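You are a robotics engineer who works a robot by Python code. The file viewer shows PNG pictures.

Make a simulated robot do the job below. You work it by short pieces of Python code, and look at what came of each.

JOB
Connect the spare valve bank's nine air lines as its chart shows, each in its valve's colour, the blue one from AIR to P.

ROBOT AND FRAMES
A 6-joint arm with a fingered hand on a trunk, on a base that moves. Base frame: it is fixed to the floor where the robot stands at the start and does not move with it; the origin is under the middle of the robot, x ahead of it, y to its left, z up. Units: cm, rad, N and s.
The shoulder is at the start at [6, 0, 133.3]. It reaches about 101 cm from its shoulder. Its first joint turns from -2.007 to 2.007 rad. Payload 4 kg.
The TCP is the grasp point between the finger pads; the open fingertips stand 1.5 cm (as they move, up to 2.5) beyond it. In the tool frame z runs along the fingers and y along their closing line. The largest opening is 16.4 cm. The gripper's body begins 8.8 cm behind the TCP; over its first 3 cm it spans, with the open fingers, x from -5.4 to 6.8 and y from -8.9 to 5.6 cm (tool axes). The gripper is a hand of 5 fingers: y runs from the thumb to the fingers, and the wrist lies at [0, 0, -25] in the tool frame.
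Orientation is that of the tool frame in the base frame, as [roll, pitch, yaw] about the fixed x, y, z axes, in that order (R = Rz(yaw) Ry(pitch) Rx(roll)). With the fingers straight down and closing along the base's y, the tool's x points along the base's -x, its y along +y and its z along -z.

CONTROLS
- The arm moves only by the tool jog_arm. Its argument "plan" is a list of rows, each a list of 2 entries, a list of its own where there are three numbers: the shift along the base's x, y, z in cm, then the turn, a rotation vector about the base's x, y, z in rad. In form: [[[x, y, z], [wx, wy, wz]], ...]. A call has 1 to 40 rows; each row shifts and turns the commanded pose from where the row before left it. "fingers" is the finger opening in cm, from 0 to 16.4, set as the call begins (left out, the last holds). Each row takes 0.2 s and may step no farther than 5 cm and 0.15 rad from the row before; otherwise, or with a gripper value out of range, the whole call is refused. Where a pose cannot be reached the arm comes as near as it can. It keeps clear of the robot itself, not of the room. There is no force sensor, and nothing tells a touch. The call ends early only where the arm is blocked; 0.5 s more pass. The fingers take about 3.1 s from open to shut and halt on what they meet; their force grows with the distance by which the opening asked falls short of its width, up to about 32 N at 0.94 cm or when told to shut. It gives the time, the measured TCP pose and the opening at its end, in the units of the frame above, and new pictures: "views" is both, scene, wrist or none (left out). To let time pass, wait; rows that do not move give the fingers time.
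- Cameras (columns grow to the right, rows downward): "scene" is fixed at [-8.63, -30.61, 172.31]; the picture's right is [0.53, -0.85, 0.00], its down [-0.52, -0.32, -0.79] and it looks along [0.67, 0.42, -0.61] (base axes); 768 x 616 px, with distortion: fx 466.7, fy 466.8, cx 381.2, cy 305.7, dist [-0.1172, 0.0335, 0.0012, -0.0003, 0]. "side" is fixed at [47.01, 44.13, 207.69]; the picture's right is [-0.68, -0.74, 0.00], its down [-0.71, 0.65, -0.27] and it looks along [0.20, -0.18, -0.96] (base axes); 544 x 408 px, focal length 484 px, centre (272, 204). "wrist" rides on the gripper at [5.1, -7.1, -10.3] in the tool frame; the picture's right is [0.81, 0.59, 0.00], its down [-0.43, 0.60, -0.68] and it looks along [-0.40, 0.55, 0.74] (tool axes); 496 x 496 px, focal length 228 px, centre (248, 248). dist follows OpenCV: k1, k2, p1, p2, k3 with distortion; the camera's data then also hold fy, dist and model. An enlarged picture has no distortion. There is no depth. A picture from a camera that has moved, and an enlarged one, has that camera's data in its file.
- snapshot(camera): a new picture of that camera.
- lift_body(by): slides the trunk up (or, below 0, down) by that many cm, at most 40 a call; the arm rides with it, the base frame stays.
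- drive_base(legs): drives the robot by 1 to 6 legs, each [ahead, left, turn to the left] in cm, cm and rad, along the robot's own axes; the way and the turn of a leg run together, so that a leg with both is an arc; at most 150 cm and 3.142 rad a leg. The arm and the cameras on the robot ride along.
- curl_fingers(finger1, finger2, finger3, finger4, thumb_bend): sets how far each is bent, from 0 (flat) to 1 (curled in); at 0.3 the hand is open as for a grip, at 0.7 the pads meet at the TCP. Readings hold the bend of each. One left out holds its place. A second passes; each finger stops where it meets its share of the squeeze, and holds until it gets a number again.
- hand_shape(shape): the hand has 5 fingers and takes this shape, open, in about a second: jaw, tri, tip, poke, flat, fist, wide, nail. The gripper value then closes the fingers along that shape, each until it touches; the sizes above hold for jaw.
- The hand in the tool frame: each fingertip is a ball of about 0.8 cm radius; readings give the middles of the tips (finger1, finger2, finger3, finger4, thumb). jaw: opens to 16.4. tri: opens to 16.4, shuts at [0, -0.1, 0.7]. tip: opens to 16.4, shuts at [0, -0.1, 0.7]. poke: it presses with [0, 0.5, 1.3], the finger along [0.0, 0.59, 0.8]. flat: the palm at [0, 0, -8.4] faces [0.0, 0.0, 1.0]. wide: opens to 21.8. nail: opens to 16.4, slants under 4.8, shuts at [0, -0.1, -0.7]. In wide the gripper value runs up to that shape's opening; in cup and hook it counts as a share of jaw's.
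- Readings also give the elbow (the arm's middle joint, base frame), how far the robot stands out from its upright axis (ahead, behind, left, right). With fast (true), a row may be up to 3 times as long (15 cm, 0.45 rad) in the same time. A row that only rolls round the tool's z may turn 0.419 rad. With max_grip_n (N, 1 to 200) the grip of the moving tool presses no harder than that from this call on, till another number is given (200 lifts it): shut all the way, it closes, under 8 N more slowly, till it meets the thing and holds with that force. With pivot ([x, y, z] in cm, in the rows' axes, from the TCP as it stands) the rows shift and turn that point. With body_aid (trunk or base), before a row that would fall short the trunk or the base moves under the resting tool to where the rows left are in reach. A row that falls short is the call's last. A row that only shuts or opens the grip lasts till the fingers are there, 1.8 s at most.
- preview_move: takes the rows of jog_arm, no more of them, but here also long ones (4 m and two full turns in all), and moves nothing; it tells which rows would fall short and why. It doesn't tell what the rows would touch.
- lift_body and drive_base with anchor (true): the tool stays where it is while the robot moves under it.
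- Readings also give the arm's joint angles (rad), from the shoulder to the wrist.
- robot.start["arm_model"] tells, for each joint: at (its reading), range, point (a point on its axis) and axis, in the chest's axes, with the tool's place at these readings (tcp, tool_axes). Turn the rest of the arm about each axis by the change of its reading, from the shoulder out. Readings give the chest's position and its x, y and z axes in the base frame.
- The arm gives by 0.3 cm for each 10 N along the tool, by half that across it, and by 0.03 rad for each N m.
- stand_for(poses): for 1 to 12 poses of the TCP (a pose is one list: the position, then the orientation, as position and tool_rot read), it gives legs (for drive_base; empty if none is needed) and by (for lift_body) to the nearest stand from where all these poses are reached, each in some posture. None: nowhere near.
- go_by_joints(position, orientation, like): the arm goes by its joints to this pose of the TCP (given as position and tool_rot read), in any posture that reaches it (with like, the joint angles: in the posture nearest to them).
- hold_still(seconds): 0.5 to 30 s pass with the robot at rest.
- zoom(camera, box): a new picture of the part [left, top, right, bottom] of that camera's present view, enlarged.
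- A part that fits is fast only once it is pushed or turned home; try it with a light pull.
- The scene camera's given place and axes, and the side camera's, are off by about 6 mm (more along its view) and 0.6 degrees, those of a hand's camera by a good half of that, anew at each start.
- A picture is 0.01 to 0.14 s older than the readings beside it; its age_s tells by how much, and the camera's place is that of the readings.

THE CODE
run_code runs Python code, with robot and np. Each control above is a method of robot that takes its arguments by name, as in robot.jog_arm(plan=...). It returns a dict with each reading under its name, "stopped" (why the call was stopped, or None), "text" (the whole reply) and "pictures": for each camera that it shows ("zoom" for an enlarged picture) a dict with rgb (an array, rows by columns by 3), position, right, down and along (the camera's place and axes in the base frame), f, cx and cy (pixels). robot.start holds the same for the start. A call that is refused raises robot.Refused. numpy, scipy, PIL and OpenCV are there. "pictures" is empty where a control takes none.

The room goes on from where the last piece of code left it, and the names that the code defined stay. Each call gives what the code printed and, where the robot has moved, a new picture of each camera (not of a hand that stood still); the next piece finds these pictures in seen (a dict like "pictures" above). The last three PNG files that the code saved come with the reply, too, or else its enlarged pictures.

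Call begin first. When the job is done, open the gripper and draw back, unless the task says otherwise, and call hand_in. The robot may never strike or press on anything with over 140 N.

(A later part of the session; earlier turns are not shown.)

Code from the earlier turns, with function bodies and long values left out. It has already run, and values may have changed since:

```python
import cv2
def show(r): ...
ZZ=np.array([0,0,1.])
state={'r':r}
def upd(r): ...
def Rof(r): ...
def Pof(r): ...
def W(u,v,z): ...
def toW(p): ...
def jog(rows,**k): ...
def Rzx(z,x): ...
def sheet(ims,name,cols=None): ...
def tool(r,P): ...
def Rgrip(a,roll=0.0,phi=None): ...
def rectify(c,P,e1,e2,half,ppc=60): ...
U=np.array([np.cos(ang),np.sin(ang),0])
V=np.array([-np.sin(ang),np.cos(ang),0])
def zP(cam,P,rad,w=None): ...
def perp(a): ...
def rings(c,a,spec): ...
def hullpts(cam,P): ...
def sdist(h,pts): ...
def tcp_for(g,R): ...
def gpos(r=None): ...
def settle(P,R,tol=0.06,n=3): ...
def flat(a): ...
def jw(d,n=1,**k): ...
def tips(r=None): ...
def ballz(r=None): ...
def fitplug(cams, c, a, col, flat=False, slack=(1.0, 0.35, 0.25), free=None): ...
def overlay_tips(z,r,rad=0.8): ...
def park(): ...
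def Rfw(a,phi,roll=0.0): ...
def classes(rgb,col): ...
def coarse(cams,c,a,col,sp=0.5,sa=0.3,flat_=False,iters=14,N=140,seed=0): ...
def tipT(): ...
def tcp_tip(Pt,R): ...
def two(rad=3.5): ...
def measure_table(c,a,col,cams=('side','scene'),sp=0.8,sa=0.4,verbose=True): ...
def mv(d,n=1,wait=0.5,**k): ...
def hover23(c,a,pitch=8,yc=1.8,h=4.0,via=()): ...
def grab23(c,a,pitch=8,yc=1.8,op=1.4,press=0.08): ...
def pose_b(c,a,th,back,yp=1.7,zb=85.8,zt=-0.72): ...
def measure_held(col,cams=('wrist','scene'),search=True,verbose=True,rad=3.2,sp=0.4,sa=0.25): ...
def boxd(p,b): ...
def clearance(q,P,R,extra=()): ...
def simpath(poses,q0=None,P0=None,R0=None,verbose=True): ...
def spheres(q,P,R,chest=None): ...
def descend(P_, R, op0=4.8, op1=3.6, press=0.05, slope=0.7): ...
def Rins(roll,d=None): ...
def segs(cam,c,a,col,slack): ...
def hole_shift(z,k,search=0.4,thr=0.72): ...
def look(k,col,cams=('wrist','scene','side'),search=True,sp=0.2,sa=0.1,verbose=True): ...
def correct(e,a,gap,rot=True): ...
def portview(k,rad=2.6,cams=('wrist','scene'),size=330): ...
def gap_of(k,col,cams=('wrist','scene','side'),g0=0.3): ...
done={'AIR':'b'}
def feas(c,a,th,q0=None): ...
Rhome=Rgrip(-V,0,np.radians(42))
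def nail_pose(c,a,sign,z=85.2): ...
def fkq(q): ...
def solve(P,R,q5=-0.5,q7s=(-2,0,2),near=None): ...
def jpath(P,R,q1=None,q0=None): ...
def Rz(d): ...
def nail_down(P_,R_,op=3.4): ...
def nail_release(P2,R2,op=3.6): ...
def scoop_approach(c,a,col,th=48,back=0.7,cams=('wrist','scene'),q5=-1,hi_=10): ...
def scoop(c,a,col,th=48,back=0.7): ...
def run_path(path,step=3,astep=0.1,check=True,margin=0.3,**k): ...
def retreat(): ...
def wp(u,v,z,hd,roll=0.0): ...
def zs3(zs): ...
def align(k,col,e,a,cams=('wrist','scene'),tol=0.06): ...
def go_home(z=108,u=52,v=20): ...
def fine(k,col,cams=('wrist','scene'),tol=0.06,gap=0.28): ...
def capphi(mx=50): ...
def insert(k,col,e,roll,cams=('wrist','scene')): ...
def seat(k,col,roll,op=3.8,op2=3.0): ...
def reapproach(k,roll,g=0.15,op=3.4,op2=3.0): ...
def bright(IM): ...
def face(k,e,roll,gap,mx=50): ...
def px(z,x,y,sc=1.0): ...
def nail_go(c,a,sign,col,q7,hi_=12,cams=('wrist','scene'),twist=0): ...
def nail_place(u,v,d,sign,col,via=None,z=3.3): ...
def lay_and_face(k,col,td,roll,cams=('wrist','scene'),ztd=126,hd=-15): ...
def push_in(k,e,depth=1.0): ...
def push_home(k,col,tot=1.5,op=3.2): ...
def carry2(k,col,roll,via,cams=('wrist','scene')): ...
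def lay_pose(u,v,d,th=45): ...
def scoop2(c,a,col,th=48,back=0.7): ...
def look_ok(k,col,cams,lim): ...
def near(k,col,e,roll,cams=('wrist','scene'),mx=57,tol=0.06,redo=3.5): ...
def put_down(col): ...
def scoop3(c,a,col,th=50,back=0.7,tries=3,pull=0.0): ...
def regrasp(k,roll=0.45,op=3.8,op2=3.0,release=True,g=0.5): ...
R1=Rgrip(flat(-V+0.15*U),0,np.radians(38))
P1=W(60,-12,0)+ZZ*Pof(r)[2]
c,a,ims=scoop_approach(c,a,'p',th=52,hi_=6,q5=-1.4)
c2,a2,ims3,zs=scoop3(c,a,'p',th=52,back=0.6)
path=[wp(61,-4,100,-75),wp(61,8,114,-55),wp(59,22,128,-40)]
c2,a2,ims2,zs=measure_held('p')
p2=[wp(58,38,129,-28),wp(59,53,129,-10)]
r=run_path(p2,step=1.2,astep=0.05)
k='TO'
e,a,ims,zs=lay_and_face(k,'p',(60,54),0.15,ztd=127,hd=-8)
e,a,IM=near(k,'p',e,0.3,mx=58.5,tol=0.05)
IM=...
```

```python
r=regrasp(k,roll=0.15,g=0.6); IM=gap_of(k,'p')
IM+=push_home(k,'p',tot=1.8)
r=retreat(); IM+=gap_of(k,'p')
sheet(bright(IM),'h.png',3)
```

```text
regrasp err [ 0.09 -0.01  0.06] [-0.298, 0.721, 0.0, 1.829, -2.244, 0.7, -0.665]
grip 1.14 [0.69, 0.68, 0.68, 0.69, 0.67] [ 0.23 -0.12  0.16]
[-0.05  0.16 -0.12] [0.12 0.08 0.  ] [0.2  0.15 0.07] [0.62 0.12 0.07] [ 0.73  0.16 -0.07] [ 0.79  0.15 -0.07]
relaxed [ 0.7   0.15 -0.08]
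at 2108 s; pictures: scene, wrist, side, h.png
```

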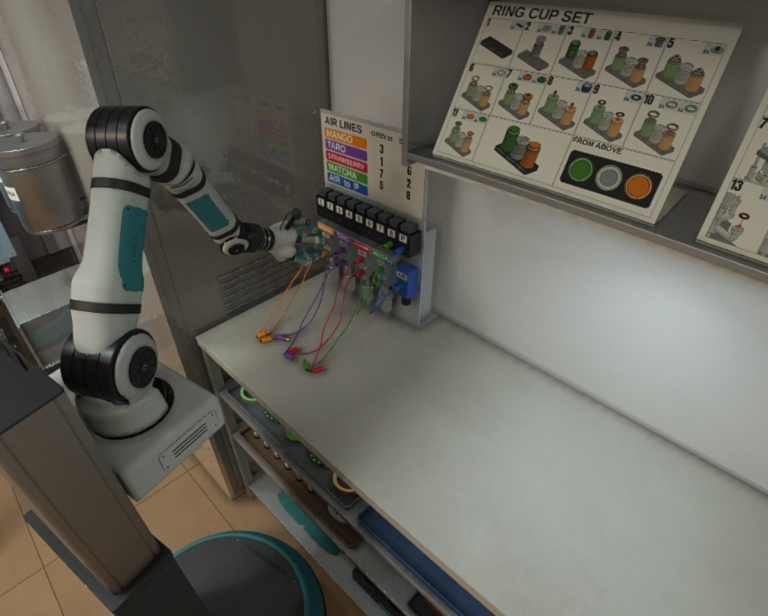

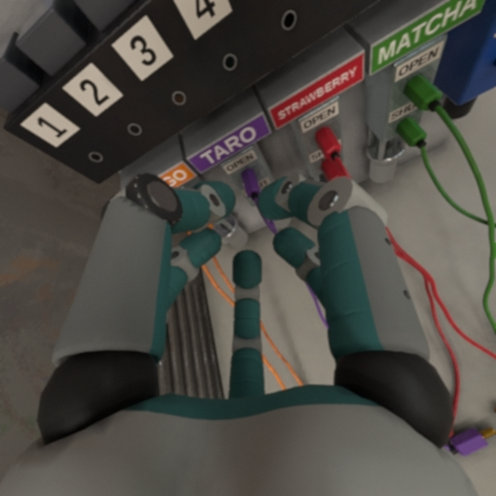

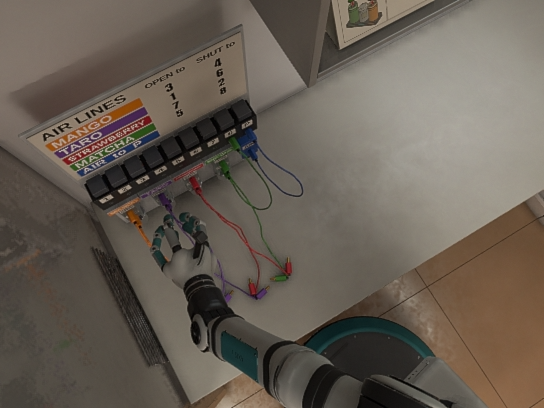

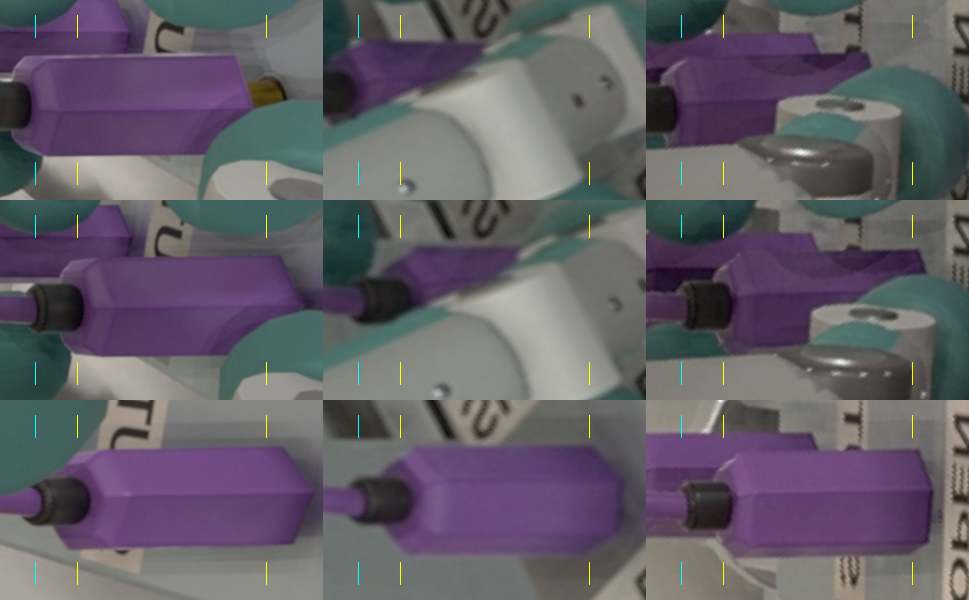

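```python
done['TO']='p'; state['occ']=''; state['pinh']=36; state['pins']=0.45
r=go_home(u=50,v=0,z=112)
def topview(u0=56,v0=50,half=21,ppc=22):
    z=zP('side',W(u0,v0,86),half*0.8); im=rectify(z,W(u0,v0,85.7),-V,-U,half,ppc).copy(); N=im.shape[0]//2
    for t in range(int(np.ceil((u0-half)/5))*5,int(u0+half)+1,5):
        y=int(N-(t-u0)*ppc); cv2.line(im,(0,y),(12,y),(255,255,0),1); cv2.putText(im,'u%d'%t,(14,y+4),0,0.4,(255,255,0),1)
    for t in range(int(np.ceil((v0-half)/5))*5,int(v0+half)+1,5):
        x=int(N-(t-v0)*ppc); cv2.line(im,(x,2*N-12),(x,2*N),(255,255,0),1); cv2.putText(im,'v%d'%t,(x-12,2*N-16),0,0.4,(255,255,0),1)
    return im
sheet(bright([topview(),zP('scene',W(52,48,88),11)['rgb']]),'h.png')
```

```text
at 2116 s; pictures: scene, wrist, side, h.png
```

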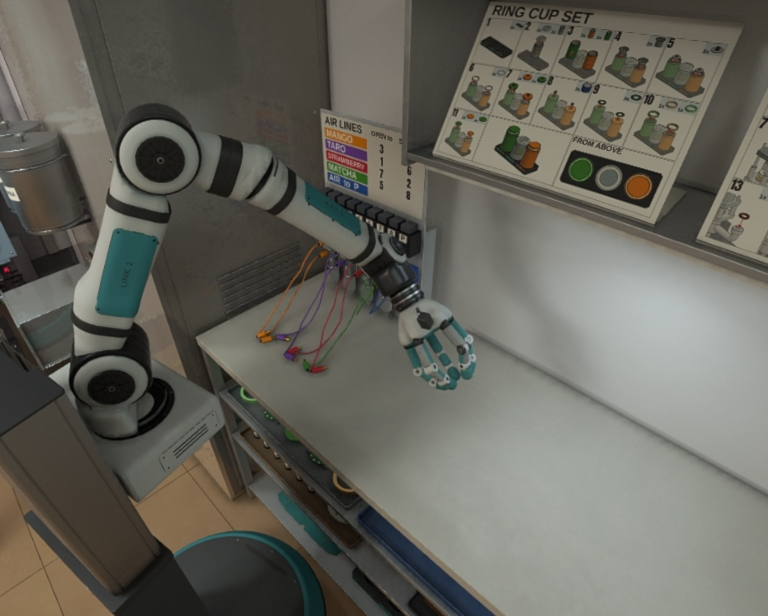

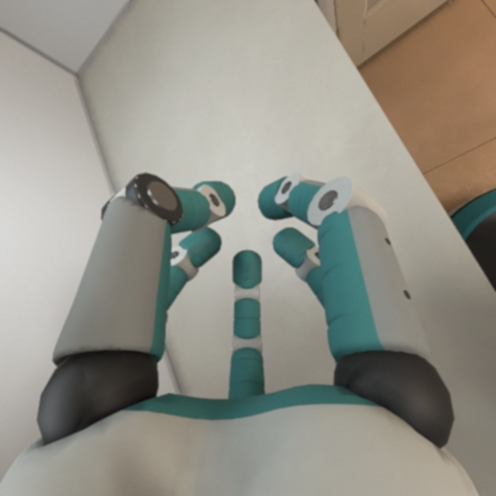

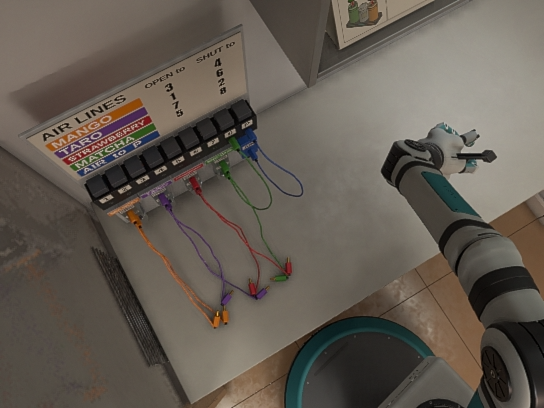

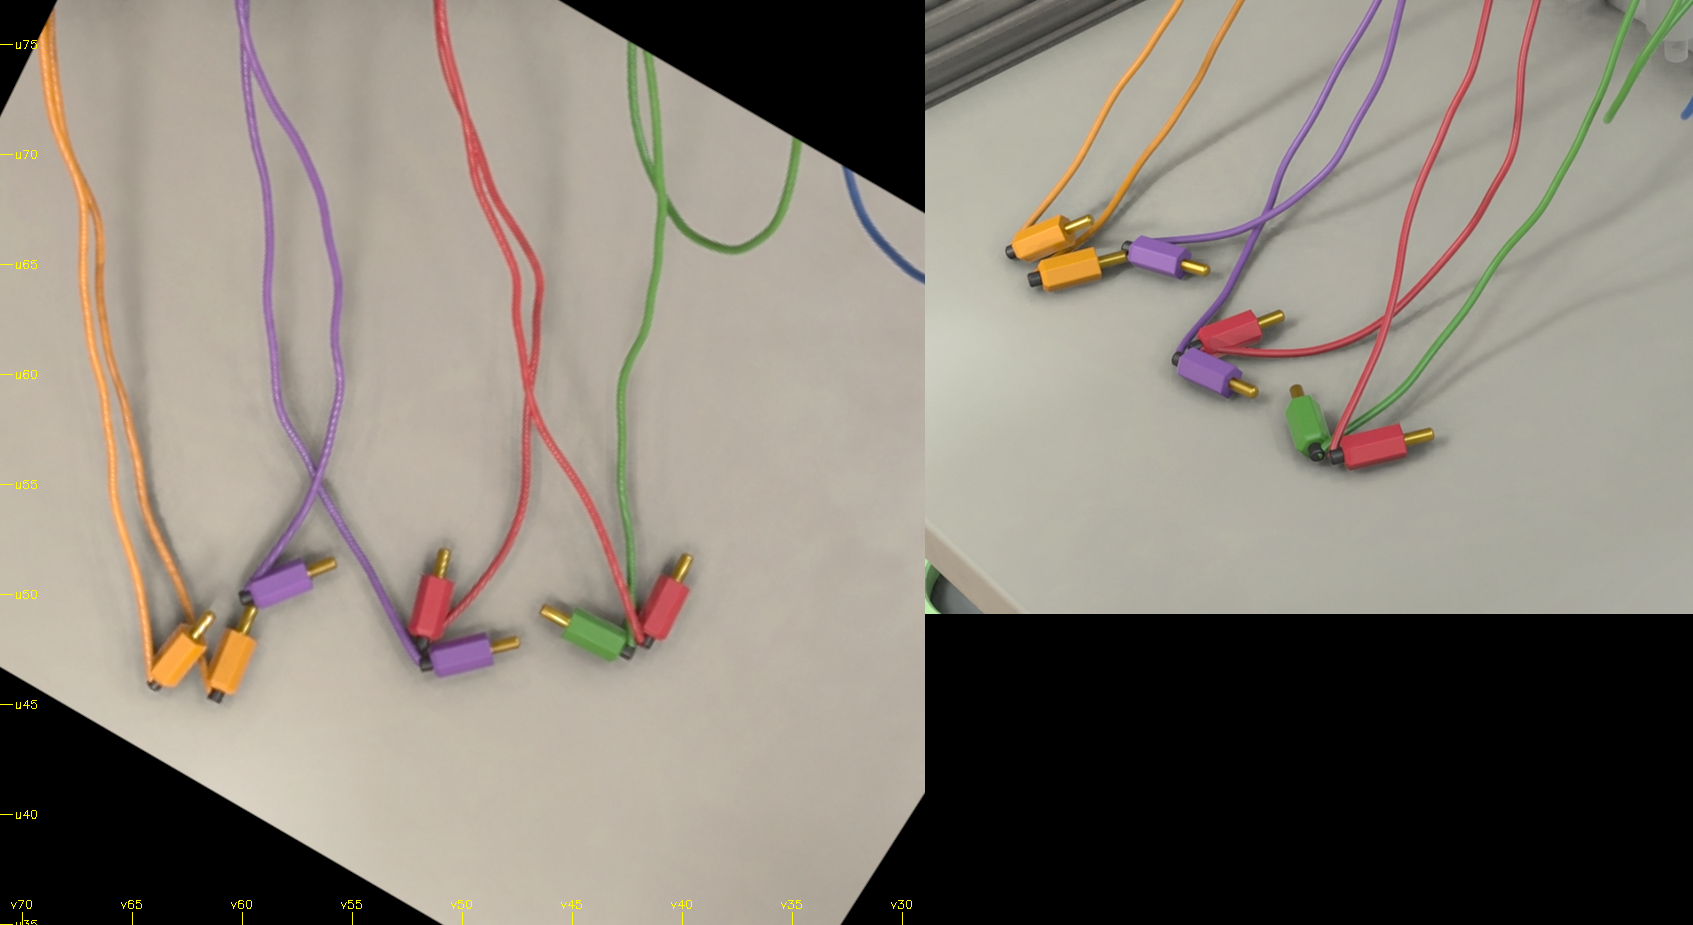

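```python
tails={}
IM=[]
for n,(u,v),d,col in [('SO',(49.5,40.8),(0.9,-0.4),'r'),('GO',(48.2,44),(0.42,0.9),'g'),('SS',(49.4,51.3),(0.98,-0.17),'r'),('TS',(47.2,50),(0.2,-0.98),'p'),('TO',(50.6,58.1),(0.38,-0.92),'p')]:
    c,a,ims=measure_table(W(u,v,0),W(*d,0),col,sp=0.2,sa=0.1); tails[n]=(c,a); IM+=ims
r=upd(robot.hand_shape(shape='poke')); show(r)
z=zP('scene',Pof(r)-4*Rof(r)[:,2],9)
sheet(IM+[z['rgb']],'h.png',5)
```

```text
plug [49.37 40.91 85.71] [ 0.89 -0.45 -0.01] [(174, 64), (162, 59)] score 12.4
plug [48.15 43.94 85.72] [ 0.45  0.89 -0.05] [(183, 69), (154, 22)] score 10.5
plug [49.44 51.39 85.71] [ 0.97 -0.23 -0.03] [(174, 64), (134, 49)] score 12.0
plug [47.23 50.06 85.71] [ 0.26 -0.97 -0.05] [(151, 53), (173, 48)] score 10.4
plug [50.5  58.31 85.71] [ 0.38 -0.93 -0.03] [(164, 58), (155, 49)] score 11.2
t 2117.2 pos [48.89, -10.85, 111.88] rot [-2.304, -0.005, 2.93] w 0.0 stop None
  bend [0.76, 0.75, 0.76, 0.76, 0.85] tips [[2.44, -0.85, -2.96], [1.45, 1.96, -2.79], [-1.5, 1.99, -2.94], [-2.41, -0.8, -3.13], [0.04, 0.21, 0.45]]
  q [0.571, 0.346, 0.0, 1.974, -1.148, 0.867, -1.126]
at 2117 s; pictures: scene, wrist, side, h.png
```

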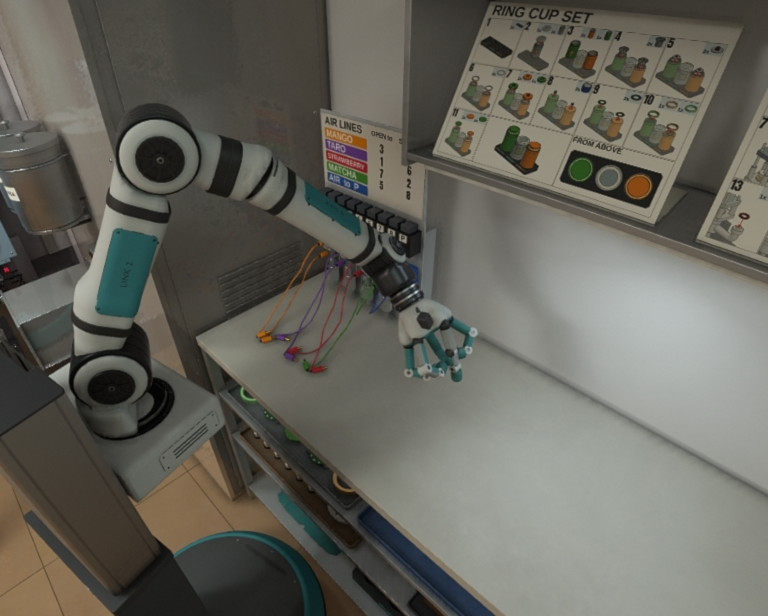

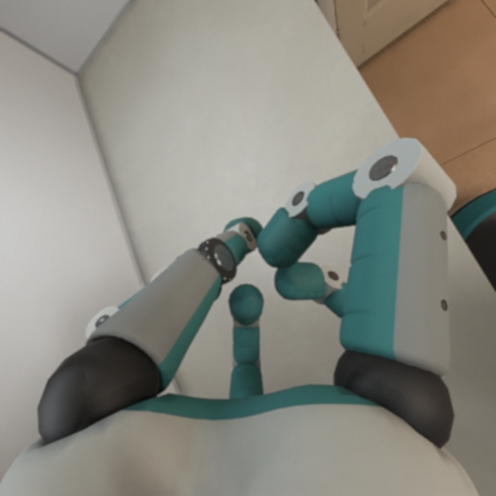

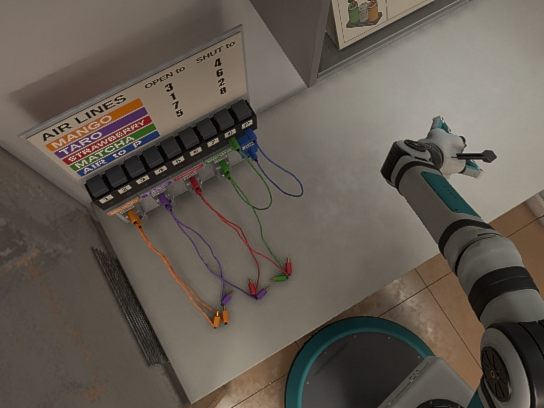

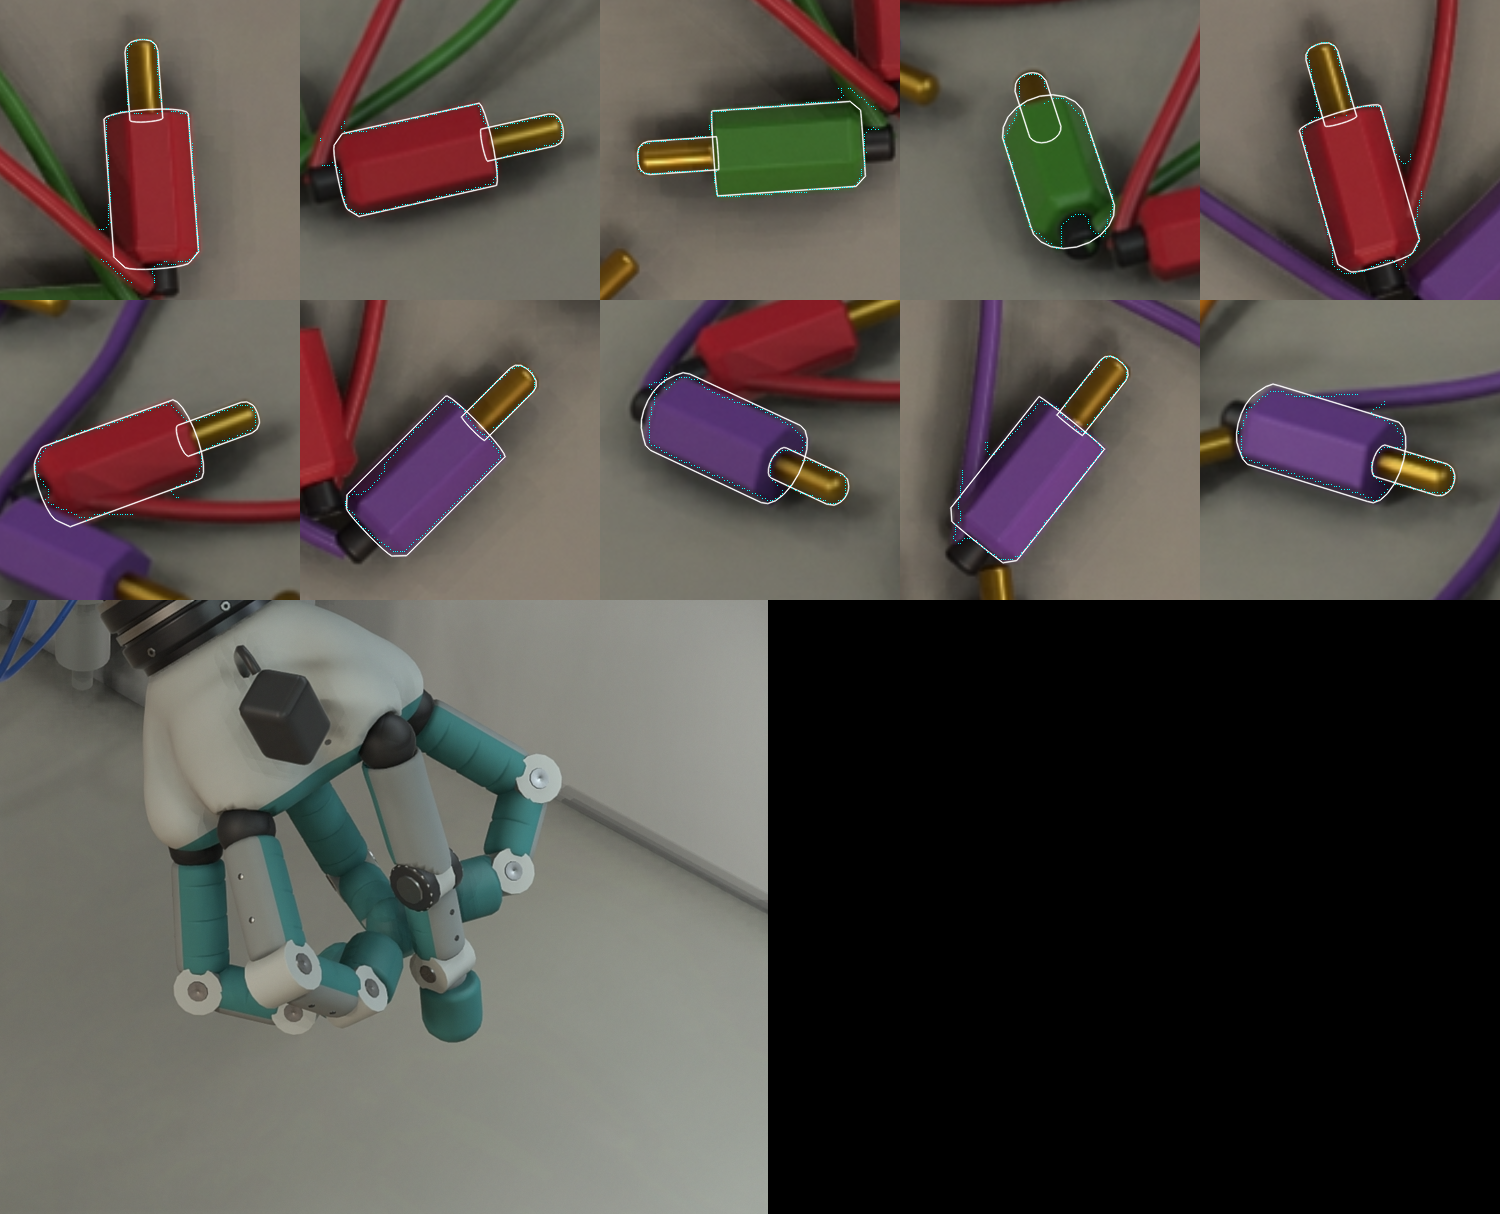

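```python
import inspect
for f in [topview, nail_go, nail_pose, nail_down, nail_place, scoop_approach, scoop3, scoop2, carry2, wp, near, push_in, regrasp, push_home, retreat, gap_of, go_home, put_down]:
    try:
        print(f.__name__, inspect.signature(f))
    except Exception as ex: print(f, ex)
print(tails)
print(done)
r=topview()
print(type(r))
```

```text
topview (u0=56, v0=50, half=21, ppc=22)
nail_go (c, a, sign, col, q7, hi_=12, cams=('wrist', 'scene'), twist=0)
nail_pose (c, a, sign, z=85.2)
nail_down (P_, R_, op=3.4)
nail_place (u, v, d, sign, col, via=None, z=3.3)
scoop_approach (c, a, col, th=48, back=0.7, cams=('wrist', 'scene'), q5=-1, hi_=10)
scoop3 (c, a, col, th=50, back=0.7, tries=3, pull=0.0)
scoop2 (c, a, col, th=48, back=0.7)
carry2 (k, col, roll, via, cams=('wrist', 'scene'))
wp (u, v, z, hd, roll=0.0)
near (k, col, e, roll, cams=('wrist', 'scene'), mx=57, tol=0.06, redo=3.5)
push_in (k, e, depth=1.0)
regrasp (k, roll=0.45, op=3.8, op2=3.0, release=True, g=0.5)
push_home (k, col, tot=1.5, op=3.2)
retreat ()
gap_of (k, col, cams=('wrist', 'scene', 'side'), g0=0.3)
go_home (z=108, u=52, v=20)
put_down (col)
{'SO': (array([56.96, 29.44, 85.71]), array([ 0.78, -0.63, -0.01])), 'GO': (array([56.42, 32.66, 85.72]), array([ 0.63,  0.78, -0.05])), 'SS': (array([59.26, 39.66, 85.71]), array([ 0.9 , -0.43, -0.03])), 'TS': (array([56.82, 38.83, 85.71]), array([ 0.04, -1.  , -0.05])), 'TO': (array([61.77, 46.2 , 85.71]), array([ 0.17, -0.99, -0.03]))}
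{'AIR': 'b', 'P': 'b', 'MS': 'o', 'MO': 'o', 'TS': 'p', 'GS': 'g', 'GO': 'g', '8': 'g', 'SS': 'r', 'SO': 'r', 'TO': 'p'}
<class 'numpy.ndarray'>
at 2117 s; pictures: 3408_zoom.png
```

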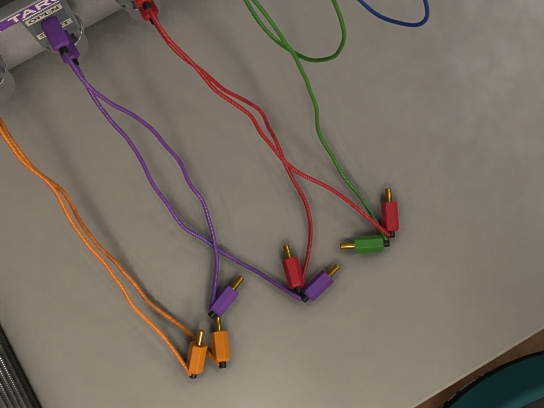

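```python
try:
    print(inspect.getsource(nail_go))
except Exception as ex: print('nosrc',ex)
from PIL import Image
Image.fromarray(r).save('top.png')
print(r.shape)
import types
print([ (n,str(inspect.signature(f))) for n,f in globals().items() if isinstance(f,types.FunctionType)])
print(state)
```

```text
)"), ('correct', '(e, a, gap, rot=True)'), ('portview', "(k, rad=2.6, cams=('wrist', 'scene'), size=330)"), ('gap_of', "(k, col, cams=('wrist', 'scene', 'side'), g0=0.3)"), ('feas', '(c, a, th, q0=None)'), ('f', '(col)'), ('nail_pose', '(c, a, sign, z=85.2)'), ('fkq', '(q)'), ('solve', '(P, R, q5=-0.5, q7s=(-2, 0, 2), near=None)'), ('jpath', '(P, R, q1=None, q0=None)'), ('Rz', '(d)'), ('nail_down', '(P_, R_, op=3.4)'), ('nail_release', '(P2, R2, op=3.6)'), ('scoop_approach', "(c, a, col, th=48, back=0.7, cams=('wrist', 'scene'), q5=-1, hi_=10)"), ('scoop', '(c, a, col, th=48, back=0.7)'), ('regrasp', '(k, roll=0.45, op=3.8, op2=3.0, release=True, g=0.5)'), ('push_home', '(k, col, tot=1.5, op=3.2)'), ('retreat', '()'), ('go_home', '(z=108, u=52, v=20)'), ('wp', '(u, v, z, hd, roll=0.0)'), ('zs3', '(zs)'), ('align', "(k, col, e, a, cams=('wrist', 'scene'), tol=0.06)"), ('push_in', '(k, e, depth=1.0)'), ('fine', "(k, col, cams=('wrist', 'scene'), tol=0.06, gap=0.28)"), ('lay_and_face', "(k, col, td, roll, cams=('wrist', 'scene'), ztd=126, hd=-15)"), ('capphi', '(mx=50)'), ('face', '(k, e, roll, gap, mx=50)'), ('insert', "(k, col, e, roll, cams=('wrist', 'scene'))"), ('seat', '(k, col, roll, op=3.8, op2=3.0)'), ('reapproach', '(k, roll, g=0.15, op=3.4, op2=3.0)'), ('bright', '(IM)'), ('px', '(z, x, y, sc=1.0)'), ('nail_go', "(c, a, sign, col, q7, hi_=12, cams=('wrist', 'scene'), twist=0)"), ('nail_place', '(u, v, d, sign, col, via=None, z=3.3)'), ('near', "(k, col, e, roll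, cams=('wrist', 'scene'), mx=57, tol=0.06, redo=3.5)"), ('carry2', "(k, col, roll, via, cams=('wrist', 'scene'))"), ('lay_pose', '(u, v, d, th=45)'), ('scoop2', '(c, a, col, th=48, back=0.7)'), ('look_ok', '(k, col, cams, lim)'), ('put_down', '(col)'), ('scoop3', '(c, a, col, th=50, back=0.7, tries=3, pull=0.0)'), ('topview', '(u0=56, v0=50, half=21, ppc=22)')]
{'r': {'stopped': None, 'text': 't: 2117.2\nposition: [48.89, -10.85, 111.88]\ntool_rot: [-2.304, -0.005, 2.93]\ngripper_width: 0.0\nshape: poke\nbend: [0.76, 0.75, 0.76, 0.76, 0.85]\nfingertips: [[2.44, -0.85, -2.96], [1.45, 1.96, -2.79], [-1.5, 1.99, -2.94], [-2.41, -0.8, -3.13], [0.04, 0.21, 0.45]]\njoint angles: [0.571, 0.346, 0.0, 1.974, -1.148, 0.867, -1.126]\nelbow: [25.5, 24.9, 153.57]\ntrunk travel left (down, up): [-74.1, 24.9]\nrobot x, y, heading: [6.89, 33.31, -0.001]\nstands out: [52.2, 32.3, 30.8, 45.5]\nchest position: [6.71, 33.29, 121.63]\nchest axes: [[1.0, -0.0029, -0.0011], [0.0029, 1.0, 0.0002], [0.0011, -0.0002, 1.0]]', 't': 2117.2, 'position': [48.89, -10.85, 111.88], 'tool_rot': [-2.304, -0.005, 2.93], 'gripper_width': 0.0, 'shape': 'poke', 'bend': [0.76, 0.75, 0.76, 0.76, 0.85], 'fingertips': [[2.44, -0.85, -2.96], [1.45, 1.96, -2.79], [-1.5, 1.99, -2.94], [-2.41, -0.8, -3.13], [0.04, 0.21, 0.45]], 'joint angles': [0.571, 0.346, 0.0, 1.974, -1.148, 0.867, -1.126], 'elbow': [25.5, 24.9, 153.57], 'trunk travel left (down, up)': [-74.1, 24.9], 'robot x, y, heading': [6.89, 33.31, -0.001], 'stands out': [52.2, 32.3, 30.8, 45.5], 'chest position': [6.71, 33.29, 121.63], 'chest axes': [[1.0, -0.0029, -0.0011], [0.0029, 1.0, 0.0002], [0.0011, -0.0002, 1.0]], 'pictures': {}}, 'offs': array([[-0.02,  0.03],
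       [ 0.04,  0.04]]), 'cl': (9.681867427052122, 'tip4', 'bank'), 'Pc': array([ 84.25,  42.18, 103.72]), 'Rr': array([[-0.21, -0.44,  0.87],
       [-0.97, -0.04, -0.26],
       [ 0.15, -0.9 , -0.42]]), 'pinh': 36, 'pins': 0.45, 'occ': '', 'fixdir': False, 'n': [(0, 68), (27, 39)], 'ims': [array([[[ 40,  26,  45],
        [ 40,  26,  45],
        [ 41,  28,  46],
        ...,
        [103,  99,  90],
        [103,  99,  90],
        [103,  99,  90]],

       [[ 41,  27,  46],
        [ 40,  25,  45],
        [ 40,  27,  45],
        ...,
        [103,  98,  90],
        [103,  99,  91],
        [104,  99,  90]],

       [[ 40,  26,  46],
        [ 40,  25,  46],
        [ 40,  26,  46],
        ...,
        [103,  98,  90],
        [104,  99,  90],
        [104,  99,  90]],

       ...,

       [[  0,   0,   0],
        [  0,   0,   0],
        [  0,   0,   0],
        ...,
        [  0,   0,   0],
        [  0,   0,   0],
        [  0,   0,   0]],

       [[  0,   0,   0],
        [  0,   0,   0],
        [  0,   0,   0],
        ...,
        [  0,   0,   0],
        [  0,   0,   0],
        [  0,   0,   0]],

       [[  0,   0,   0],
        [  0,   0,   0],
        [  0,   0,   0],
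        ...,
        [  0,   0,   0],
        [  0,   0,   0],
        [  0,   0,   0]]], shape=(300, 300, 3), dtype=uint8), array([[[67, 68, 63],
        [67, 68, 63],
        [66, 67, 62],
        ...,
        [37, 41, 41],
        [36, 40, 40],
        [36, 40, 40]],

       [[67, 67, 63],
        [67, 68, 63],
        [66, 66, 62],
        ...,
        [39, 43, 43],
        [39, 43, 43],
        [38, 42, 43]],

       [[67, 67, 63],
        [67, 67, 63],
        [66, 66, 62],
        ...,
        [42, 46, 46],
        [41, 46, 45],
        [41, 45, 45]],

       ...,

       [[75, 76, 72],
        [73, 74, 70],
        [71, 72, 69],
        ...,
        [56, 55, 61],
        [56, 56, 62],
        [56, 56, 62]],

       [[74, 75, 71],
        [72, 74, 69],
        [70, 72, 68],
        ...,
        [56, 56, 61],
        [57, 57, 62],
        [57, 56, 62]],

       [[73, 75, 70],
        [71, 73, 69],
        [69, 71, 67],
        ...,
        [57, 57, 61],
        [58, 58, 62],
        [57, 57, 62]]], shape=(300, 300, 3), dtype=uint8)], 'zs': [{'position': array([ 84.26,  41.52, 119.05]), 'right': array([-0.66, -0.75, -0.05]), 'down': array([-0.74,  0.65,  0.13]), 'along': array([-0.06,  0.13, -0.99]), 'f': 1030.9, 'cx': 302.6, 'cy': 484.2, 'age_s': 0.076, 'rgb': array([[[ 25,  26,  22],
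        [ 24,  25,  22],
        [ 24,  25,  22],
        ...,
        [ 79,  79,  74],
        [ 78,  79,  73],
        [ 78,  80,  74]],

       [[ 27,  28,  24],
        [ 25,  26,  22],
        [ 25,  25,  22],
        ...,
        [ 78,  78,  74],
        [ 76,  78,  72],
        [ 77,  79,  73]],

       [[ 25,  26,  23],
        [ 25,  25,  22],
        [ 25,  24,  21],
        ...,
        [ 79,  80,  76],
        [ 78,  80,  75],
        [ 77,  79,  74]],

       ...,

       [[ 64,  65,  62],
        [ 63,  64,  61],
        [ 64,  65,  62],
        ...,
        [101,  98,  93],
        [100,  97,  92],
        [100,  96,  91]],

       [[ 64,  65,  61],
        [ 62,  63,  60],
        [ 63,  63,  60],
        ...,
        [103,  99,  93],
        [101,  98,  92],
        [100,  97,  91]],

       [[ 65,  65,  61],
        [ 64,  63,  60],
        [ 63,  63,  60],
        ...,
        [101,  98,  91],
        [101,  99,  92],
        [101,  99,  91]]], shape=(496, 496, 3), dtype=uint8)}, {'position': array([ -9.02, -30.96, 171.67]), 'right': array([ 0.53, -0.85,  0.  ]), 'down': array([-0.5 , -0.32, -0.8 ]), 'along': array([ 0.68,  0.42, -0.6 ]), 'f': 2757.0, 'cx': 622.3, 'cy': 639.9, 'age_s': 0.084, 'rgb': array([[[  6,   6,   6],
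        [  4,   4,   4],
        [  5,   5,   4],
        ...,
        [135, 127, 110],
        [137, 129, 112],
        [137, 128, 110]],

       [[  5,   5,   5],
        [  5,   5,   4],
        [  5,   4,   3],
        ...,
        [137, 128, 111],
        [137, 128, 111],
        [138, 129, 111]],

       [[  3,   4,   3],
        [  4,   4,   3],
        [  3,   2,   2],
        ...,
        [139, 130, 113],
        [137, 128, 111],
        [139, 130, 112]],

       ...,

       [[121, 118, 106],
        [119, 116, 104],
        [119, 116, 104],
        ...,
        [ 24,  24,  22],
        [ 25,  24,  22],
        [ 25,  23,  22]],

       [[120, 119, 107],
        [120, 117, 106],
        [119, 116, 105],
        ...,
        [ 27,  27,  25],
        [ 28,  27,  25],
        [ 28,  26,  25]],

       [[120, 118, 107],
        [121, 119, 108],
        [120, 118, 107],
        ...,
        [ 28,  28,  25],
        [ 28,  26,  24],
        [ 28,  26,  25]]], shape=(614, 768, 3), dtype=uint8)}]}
at 2117 s; pictures: top.png
```

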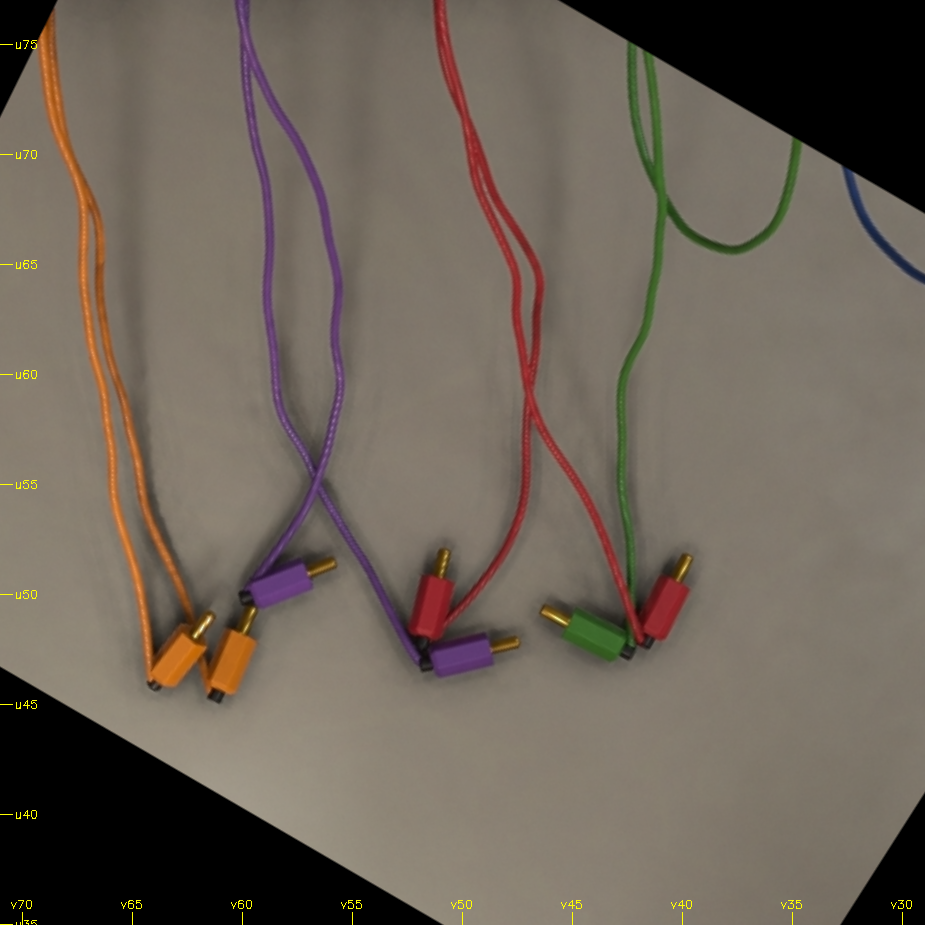

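```python
L=[ n+str(inspect.signature(f)) for n,f in globals().items() if isinstance(f,types.FunctionType)]
print('; '.join(L))
print([k for k in state])
print(U,V,ZZ,W(0,0,0))
print(Rhome)
import dis
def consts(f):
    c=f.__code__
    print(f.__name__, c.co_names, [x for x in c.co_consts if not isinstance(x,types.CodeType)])
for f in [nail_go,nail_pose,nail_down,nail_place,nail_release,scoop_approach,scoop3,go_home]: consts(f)
```

```text
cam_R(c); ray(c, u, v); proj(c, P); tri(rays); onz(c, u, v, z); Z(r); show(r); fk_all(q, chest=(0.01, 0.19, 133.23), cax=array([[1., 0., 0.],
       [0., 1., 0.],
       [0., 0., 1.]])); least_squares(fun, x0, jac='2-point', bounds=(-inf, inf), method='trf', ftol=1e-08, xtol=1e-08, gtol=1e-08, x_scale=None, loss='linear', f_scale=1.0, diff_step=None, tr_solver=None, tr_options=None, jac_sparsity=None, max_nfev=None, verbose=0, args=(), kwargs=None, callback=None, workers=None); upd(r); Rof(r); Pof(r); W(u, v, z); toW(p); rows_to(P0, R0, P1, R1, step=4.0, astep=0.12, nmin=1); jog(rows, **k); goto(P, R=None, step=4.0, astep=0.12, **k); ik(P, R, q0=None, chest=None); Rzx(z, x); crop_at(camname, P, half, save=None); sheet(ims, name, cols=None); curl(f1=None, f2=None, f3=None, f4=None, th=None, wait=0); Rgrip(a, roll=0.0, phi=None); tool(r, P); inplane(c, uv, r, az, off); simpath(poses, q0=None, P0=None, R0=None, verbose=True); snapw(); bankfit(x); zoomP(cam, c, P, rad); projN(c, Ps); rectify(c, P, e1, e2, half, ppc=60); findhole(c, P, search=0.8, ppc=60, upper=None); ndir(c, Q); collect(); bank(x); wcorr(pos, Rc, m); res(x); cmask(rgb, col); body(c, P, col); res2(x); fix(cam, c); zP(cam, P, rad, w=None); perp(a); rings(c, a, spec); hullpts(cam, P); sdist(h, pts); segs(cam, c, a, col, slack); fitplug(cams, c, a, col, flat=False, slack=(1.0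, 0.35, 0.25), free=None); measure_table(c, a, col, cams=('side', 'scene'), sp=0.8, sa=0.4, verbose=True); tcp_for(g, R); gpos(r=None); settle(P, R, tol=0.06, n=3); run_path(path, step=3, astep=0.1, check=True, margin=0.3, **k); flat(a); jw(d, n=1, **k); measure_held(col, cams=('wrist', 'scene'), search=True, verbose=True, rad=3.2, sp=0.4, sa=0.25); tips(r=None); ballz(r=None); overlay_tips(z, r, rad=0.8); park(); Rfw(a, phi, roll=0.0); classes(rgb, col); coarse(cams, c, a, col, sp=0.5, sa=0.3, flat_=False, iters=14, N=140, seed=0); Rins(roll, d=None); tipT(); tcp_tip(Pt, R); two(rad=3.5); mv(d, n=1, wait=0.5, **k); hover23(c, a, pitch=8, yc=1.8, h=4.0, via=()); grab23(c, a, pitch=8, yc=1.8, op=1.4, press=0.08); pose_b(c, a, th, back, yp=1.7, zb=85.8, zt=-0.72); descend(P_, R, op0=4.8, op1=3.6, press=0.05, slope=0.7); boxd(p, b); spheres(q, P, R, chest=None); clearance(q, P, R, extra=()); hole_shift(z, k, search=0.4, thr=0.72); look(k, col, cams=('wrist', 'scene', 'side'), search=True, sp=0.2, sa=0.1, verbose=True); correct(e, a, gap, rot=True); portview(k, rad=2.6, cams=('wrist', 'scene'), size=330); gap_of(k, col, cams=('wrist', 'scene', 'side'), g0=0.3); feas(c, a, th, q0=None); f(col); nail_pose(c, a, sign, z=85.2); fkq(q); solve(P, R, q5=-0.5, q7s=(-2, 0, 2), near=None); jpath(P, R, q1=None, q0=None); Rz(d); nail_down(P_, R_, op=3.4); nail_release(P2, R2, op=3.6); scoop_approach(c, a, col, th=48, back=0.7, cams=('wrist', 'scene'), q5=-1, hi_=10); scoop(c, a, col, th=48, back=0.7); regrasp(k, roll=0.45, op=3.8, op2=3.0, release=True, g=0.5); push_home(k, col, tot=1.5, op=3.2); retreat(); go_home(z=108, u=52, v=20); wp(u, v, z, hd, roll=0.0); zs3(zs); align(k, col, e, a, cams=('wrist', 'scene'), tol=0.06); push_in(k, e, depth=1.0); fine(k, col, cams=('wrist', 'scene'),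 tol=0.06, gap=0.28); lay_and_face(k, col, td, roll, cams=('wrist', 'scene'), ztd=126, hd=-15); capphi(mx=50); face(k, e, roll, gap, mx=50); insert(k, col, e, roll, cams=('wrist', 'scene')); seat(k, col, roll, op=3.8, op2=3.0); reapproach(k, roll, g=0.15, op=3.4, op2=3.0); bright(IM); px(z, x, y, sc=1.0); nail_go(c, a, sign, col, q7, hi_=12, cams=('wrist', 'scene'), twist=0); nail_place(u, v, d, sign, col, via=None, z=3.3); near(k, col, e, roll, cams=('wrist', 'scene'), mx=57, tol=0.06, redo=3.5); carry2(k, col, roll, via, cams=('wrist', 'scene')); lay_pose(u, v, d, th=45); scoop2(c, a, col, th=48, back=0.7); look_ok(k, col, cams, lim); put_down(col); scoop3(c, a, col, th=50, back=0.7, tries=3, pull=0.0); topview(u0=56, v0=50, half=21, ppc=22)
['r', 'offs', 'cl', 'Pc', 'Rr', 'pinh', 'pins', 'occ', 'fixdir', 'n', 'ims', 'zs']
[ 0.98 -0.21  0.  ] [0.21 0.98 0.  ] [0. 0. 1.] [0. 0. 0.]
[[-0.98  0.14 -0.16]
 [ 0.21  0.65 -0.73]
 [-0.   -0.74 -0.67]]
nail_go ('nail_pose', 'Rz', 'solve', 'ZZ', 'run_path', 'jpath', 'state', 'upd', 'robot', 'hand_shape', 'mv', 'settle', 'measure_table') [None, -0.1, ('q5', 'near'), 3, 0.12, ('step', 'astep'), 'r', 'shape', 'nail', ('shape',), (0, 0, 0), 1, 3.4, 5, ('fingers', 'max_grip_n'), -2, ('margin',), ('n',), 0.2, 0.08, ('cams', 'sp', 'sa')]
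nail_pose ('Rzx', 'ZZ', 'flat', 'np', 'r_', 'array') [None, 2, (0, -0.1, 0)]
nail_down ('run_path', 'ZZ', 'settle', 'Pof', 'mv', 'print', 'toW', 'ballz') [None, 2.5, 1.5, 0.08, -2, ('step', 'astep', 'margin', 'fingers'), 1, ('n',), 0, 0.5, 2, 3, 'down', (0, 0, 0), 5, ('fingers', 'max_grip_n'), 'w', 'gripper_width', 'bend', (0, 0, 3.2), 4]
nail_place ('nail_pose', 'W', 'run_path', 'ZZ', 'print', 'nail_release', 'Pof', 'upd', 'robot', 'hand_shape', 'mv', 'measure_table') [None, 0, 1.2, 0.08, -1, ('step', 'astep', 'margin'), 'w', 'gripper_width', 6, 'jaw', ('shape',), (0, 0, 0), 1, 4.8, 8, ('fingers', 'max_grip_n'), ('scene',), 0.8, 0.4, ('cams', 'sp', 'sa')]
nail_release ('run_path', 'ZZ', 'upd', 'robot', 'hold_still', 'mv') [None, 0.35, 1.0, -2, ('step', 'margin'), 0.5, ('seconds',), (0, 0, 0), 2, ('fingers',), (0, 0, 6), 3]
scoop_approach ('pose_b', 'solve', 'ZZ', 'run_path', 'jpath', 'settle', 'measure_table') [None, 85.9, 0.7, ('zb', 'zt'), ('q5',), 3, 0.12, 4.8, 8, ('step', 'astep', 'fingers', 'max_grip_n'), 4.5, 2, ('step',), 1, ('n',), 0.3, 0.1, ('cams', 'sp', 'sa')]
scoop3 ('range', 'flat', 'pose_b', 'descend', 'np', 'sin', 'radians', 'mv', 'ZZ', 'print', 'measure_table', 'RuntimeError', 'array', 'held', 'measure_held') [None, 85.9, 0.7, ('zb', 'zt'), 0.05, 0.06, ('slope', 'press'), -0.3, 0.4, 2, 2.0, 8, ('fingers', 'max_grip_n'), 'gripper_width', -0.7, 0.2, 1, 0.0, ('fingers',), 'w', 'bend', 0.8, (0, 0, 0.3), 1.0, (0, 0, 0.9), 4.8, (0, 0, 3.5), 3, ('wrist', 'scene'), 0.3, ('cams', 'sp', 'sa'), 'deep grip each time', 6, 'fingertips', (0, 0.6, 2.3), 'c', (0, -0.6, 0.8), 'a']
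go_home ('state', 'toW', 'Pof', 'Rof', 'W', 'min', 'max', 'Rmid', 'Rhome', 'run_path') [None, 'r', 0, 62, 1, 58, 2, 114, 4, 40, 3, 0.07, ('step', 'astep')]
at 2117 s; pictures: none, as the robot has not moved
```

```python
from scipy.spatial.transform import Rotation as Rot_
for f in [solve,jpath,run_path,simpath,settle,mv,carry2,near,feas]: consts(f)
TIP=np.array([0.04,0.21,0.45])
def poke_pose(u,v,z,yd,al=20):
    y=flat(U*yd[0]+V*yd[1]); x=np.cross(y,-ZZ)
    R=Rzx(-ZZ,x)@Rot_.from_euler('x',al,degrees=True).as_matrix()
    return W(u,v,z)-R@TIP, R
for yd in [(0,1),(-0.7,0.7),(-1,0),(0.7,0.7)]:
    P_,R_=poke_pose(51.8,41.35,96,yd)
    print(yd,R_[:,1],R_[:,2]); print(solve(P_,R_,q5=-0.1))
```

```text
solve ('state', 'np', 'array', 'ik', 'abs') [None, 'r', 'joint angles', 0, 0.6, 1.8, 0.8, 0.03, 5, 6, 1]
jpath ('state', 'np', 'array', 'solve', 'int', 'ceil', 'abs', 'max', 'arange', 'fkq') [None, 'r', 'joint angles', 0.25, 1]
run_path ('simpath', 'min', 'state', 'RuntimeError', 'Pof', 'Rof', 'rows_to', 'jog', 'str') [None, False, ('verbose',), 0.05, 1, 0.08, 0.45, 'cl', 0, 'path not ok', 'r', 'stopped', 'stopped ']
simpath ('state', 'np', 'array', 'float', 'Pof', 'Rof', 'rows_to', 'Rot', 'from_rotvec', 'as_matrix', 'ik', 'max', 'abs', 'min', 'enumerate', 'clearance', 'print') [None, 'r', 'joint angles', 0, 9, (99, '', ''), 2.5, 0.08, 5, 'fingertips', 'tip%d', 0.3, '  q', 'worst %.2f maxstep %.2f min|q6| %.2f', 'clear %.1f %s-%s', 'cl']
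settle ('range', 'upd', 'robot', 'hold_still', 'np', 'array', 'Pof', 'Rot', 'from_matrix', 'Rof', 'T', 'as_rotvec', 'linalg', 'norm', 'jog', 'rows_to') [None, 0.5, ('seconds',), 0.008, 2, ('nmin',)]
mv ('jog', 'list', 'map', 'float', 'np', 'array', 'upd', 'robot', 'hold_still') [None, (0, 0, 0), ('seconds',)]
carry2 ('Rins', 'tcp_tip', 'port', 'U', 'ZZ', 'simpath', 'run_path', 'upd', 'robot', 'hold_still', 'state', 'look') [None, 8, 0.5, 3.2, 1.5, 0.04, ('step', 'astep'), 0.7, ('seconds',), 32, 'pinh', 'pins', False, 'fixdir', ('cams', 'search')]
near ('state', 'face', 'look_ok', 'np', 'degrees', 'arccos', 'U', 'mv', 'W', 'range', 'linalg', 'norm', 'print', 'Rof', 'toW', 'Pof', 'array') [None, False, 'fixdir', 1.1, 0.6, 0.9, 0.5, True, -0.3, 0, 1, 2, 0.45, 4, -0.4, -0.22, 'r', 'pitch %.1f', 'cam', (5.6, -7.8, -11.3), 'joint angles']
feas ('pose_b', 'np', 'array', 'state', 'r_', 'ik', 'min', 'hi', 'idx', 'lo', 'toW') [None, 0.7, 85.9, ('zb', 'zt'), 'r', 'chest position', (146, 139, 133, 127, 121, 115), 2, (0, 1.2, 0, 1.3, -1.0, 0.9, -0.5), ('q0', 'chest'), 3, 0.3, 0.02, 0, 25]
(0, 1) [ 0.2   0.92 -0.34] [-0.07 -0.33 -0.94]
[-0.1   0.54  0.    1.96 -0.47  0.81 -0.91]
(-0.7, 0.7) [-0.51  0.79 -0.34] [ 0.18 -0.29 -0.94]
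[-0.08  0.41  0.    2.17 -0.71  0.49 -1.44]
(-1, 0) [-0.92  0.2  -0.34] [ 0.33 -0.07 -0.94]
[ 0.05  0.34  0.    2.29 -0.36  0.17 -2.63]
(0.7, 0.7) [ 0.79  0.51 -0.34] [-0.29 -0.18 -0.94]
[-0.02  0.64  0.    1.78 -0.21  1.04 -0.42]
at 2117 s; pictures: none, as the robot has not moved
```

```python
P_,R_=poke_pose(51.9,41.35,96,(0,1))
q1=solve(P_,R_,q5=-0.1)
run_path(jpath(P_,R_,q1),step=3,astep=0.12)
P2,_=poke_pose(51.9,41.35,89.5,(0,1))
run_path([(P2,R_)],step=2,margin=-2)
settle(P2,R_,n=1)
print(toW(tool(state['r'],TIP)) if False else '', toW(Pof(state['r'])+Rof(state['r'])@np.array(state['r']['fingertips'][4])), ballz())
state['pinh']=36; state['pins']=0.45; state['occ']=''
c,a,ims=measure_table(W(49.4,40.9,85.72),flat(0.89*U-0.45*V),'r',cams=('wrist','scene'),sp=0.3,sa=0.1)
print(toW(c),toW(a))
sheet(ims,'h.png')
```

```text
[51.98 41.1  89.46] [8.32 7.32 7.22 8.38 4.46]
plug [49.49 40.82 85.69] [ 0.9  -0.43 -0.03] [(309, 143), (159, 51)] score 10.2
[49.49 40.82 85.69] [ 0.9  -0.43 -0.03]
at 2125 s; pictures: scene, wrist, side, h.png
```

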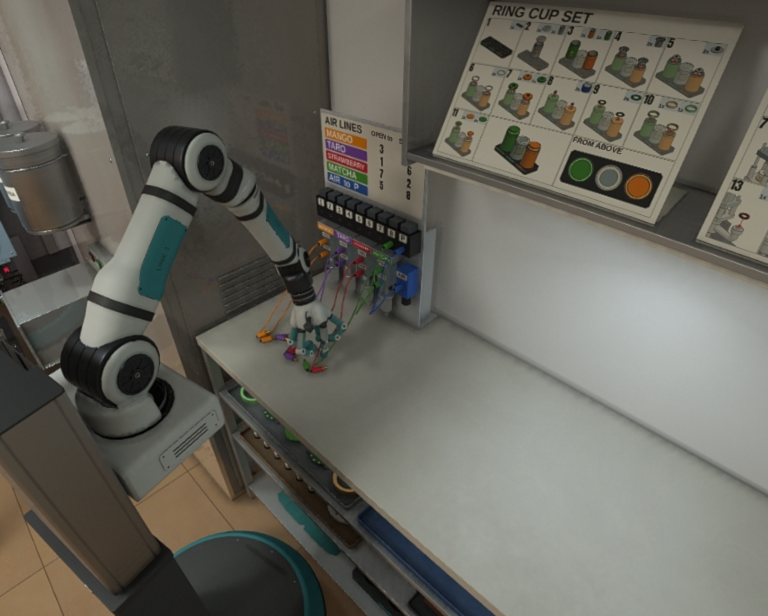

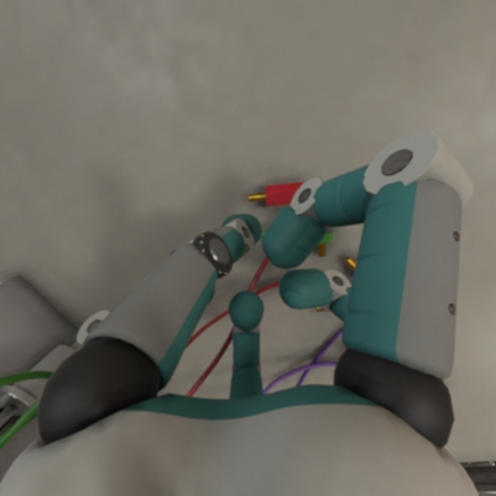

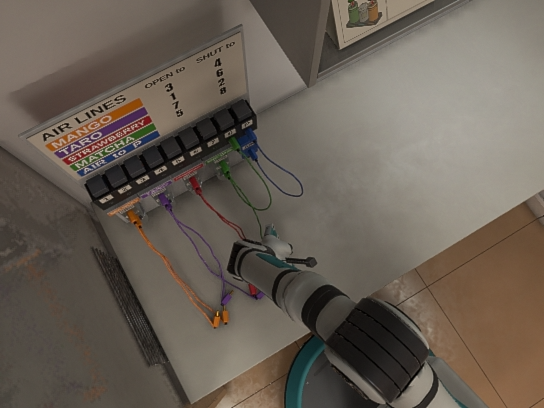

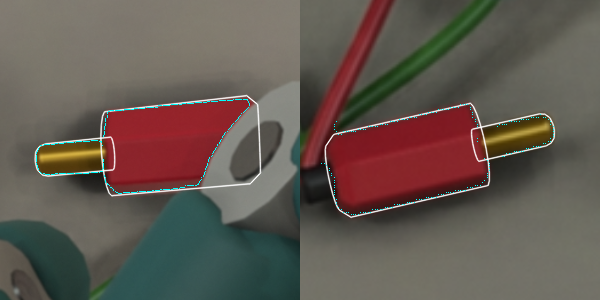

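```python
def tipW(): return toW(Pof(state['r'])+Rof(state['r'])@np.array(state['r']['fingertips'][4]))
def tip_to(pts,step=0.8):
    R=Rof(state['r']); t0=W(*tipW()); P0=Pof(state['r'])
    rows=[]; last=t0
    for p in pts:
        d=W(*p)-last; n=max(1,int(np.ceil(np.linalg.norm(d)/step)))
        rows+=[[list(map(float,d/n)),[0,0,0]]]*n; last=W(*p)
    jog(rows); upd(robot.hold_still(seconds=0.5)); print('tip',tipW())
print(state['r']['fingertips'])
tip_to([(51.95,41.35,87.5),(51.95,41.35,86.0)])
tip_to([(51.7,40.3,86.0),(51.1,39.2,86.0),(50.2,38.4,86.0),(49.2,38.0,86.0)],step=0.6)
tip_to([(49.8,37.6,86.3),(50.5,36,90)],step=1.5)
c,a,ims=measure_table(W(48.3,40,85.72),flat(0.0*U-1*V),'r',cams=('wrist','scene'),sp=0.8,sa=0.4)
print(toW(c),toW(a))
z=zP('scene',W(49,41,86),8)
sheet(ims+[z['rgb']],'h.png')
```

```text
[[2.6, -0.83, -3.18], [1.61, 2.17, -3.21], [-1.61, 2.12, -3.09], [-2.62, -0.88, -3.22], [-0.03, 0.06, 0.61]]
tip [51.82 41.45 85.96]
tip [49.26 37.93 85.91]
tip [50.63 35.89 90.02]
plug [48.14 39.17 85.72] [-0.22 -0.97 -0.02] [(0, 0), (153, 42)] score 2.8
[48.14 39.17 85.72] [-0.22 -0.97 -0.02]
at 2131 s; pictures: scene, wrist, side, h.png
```

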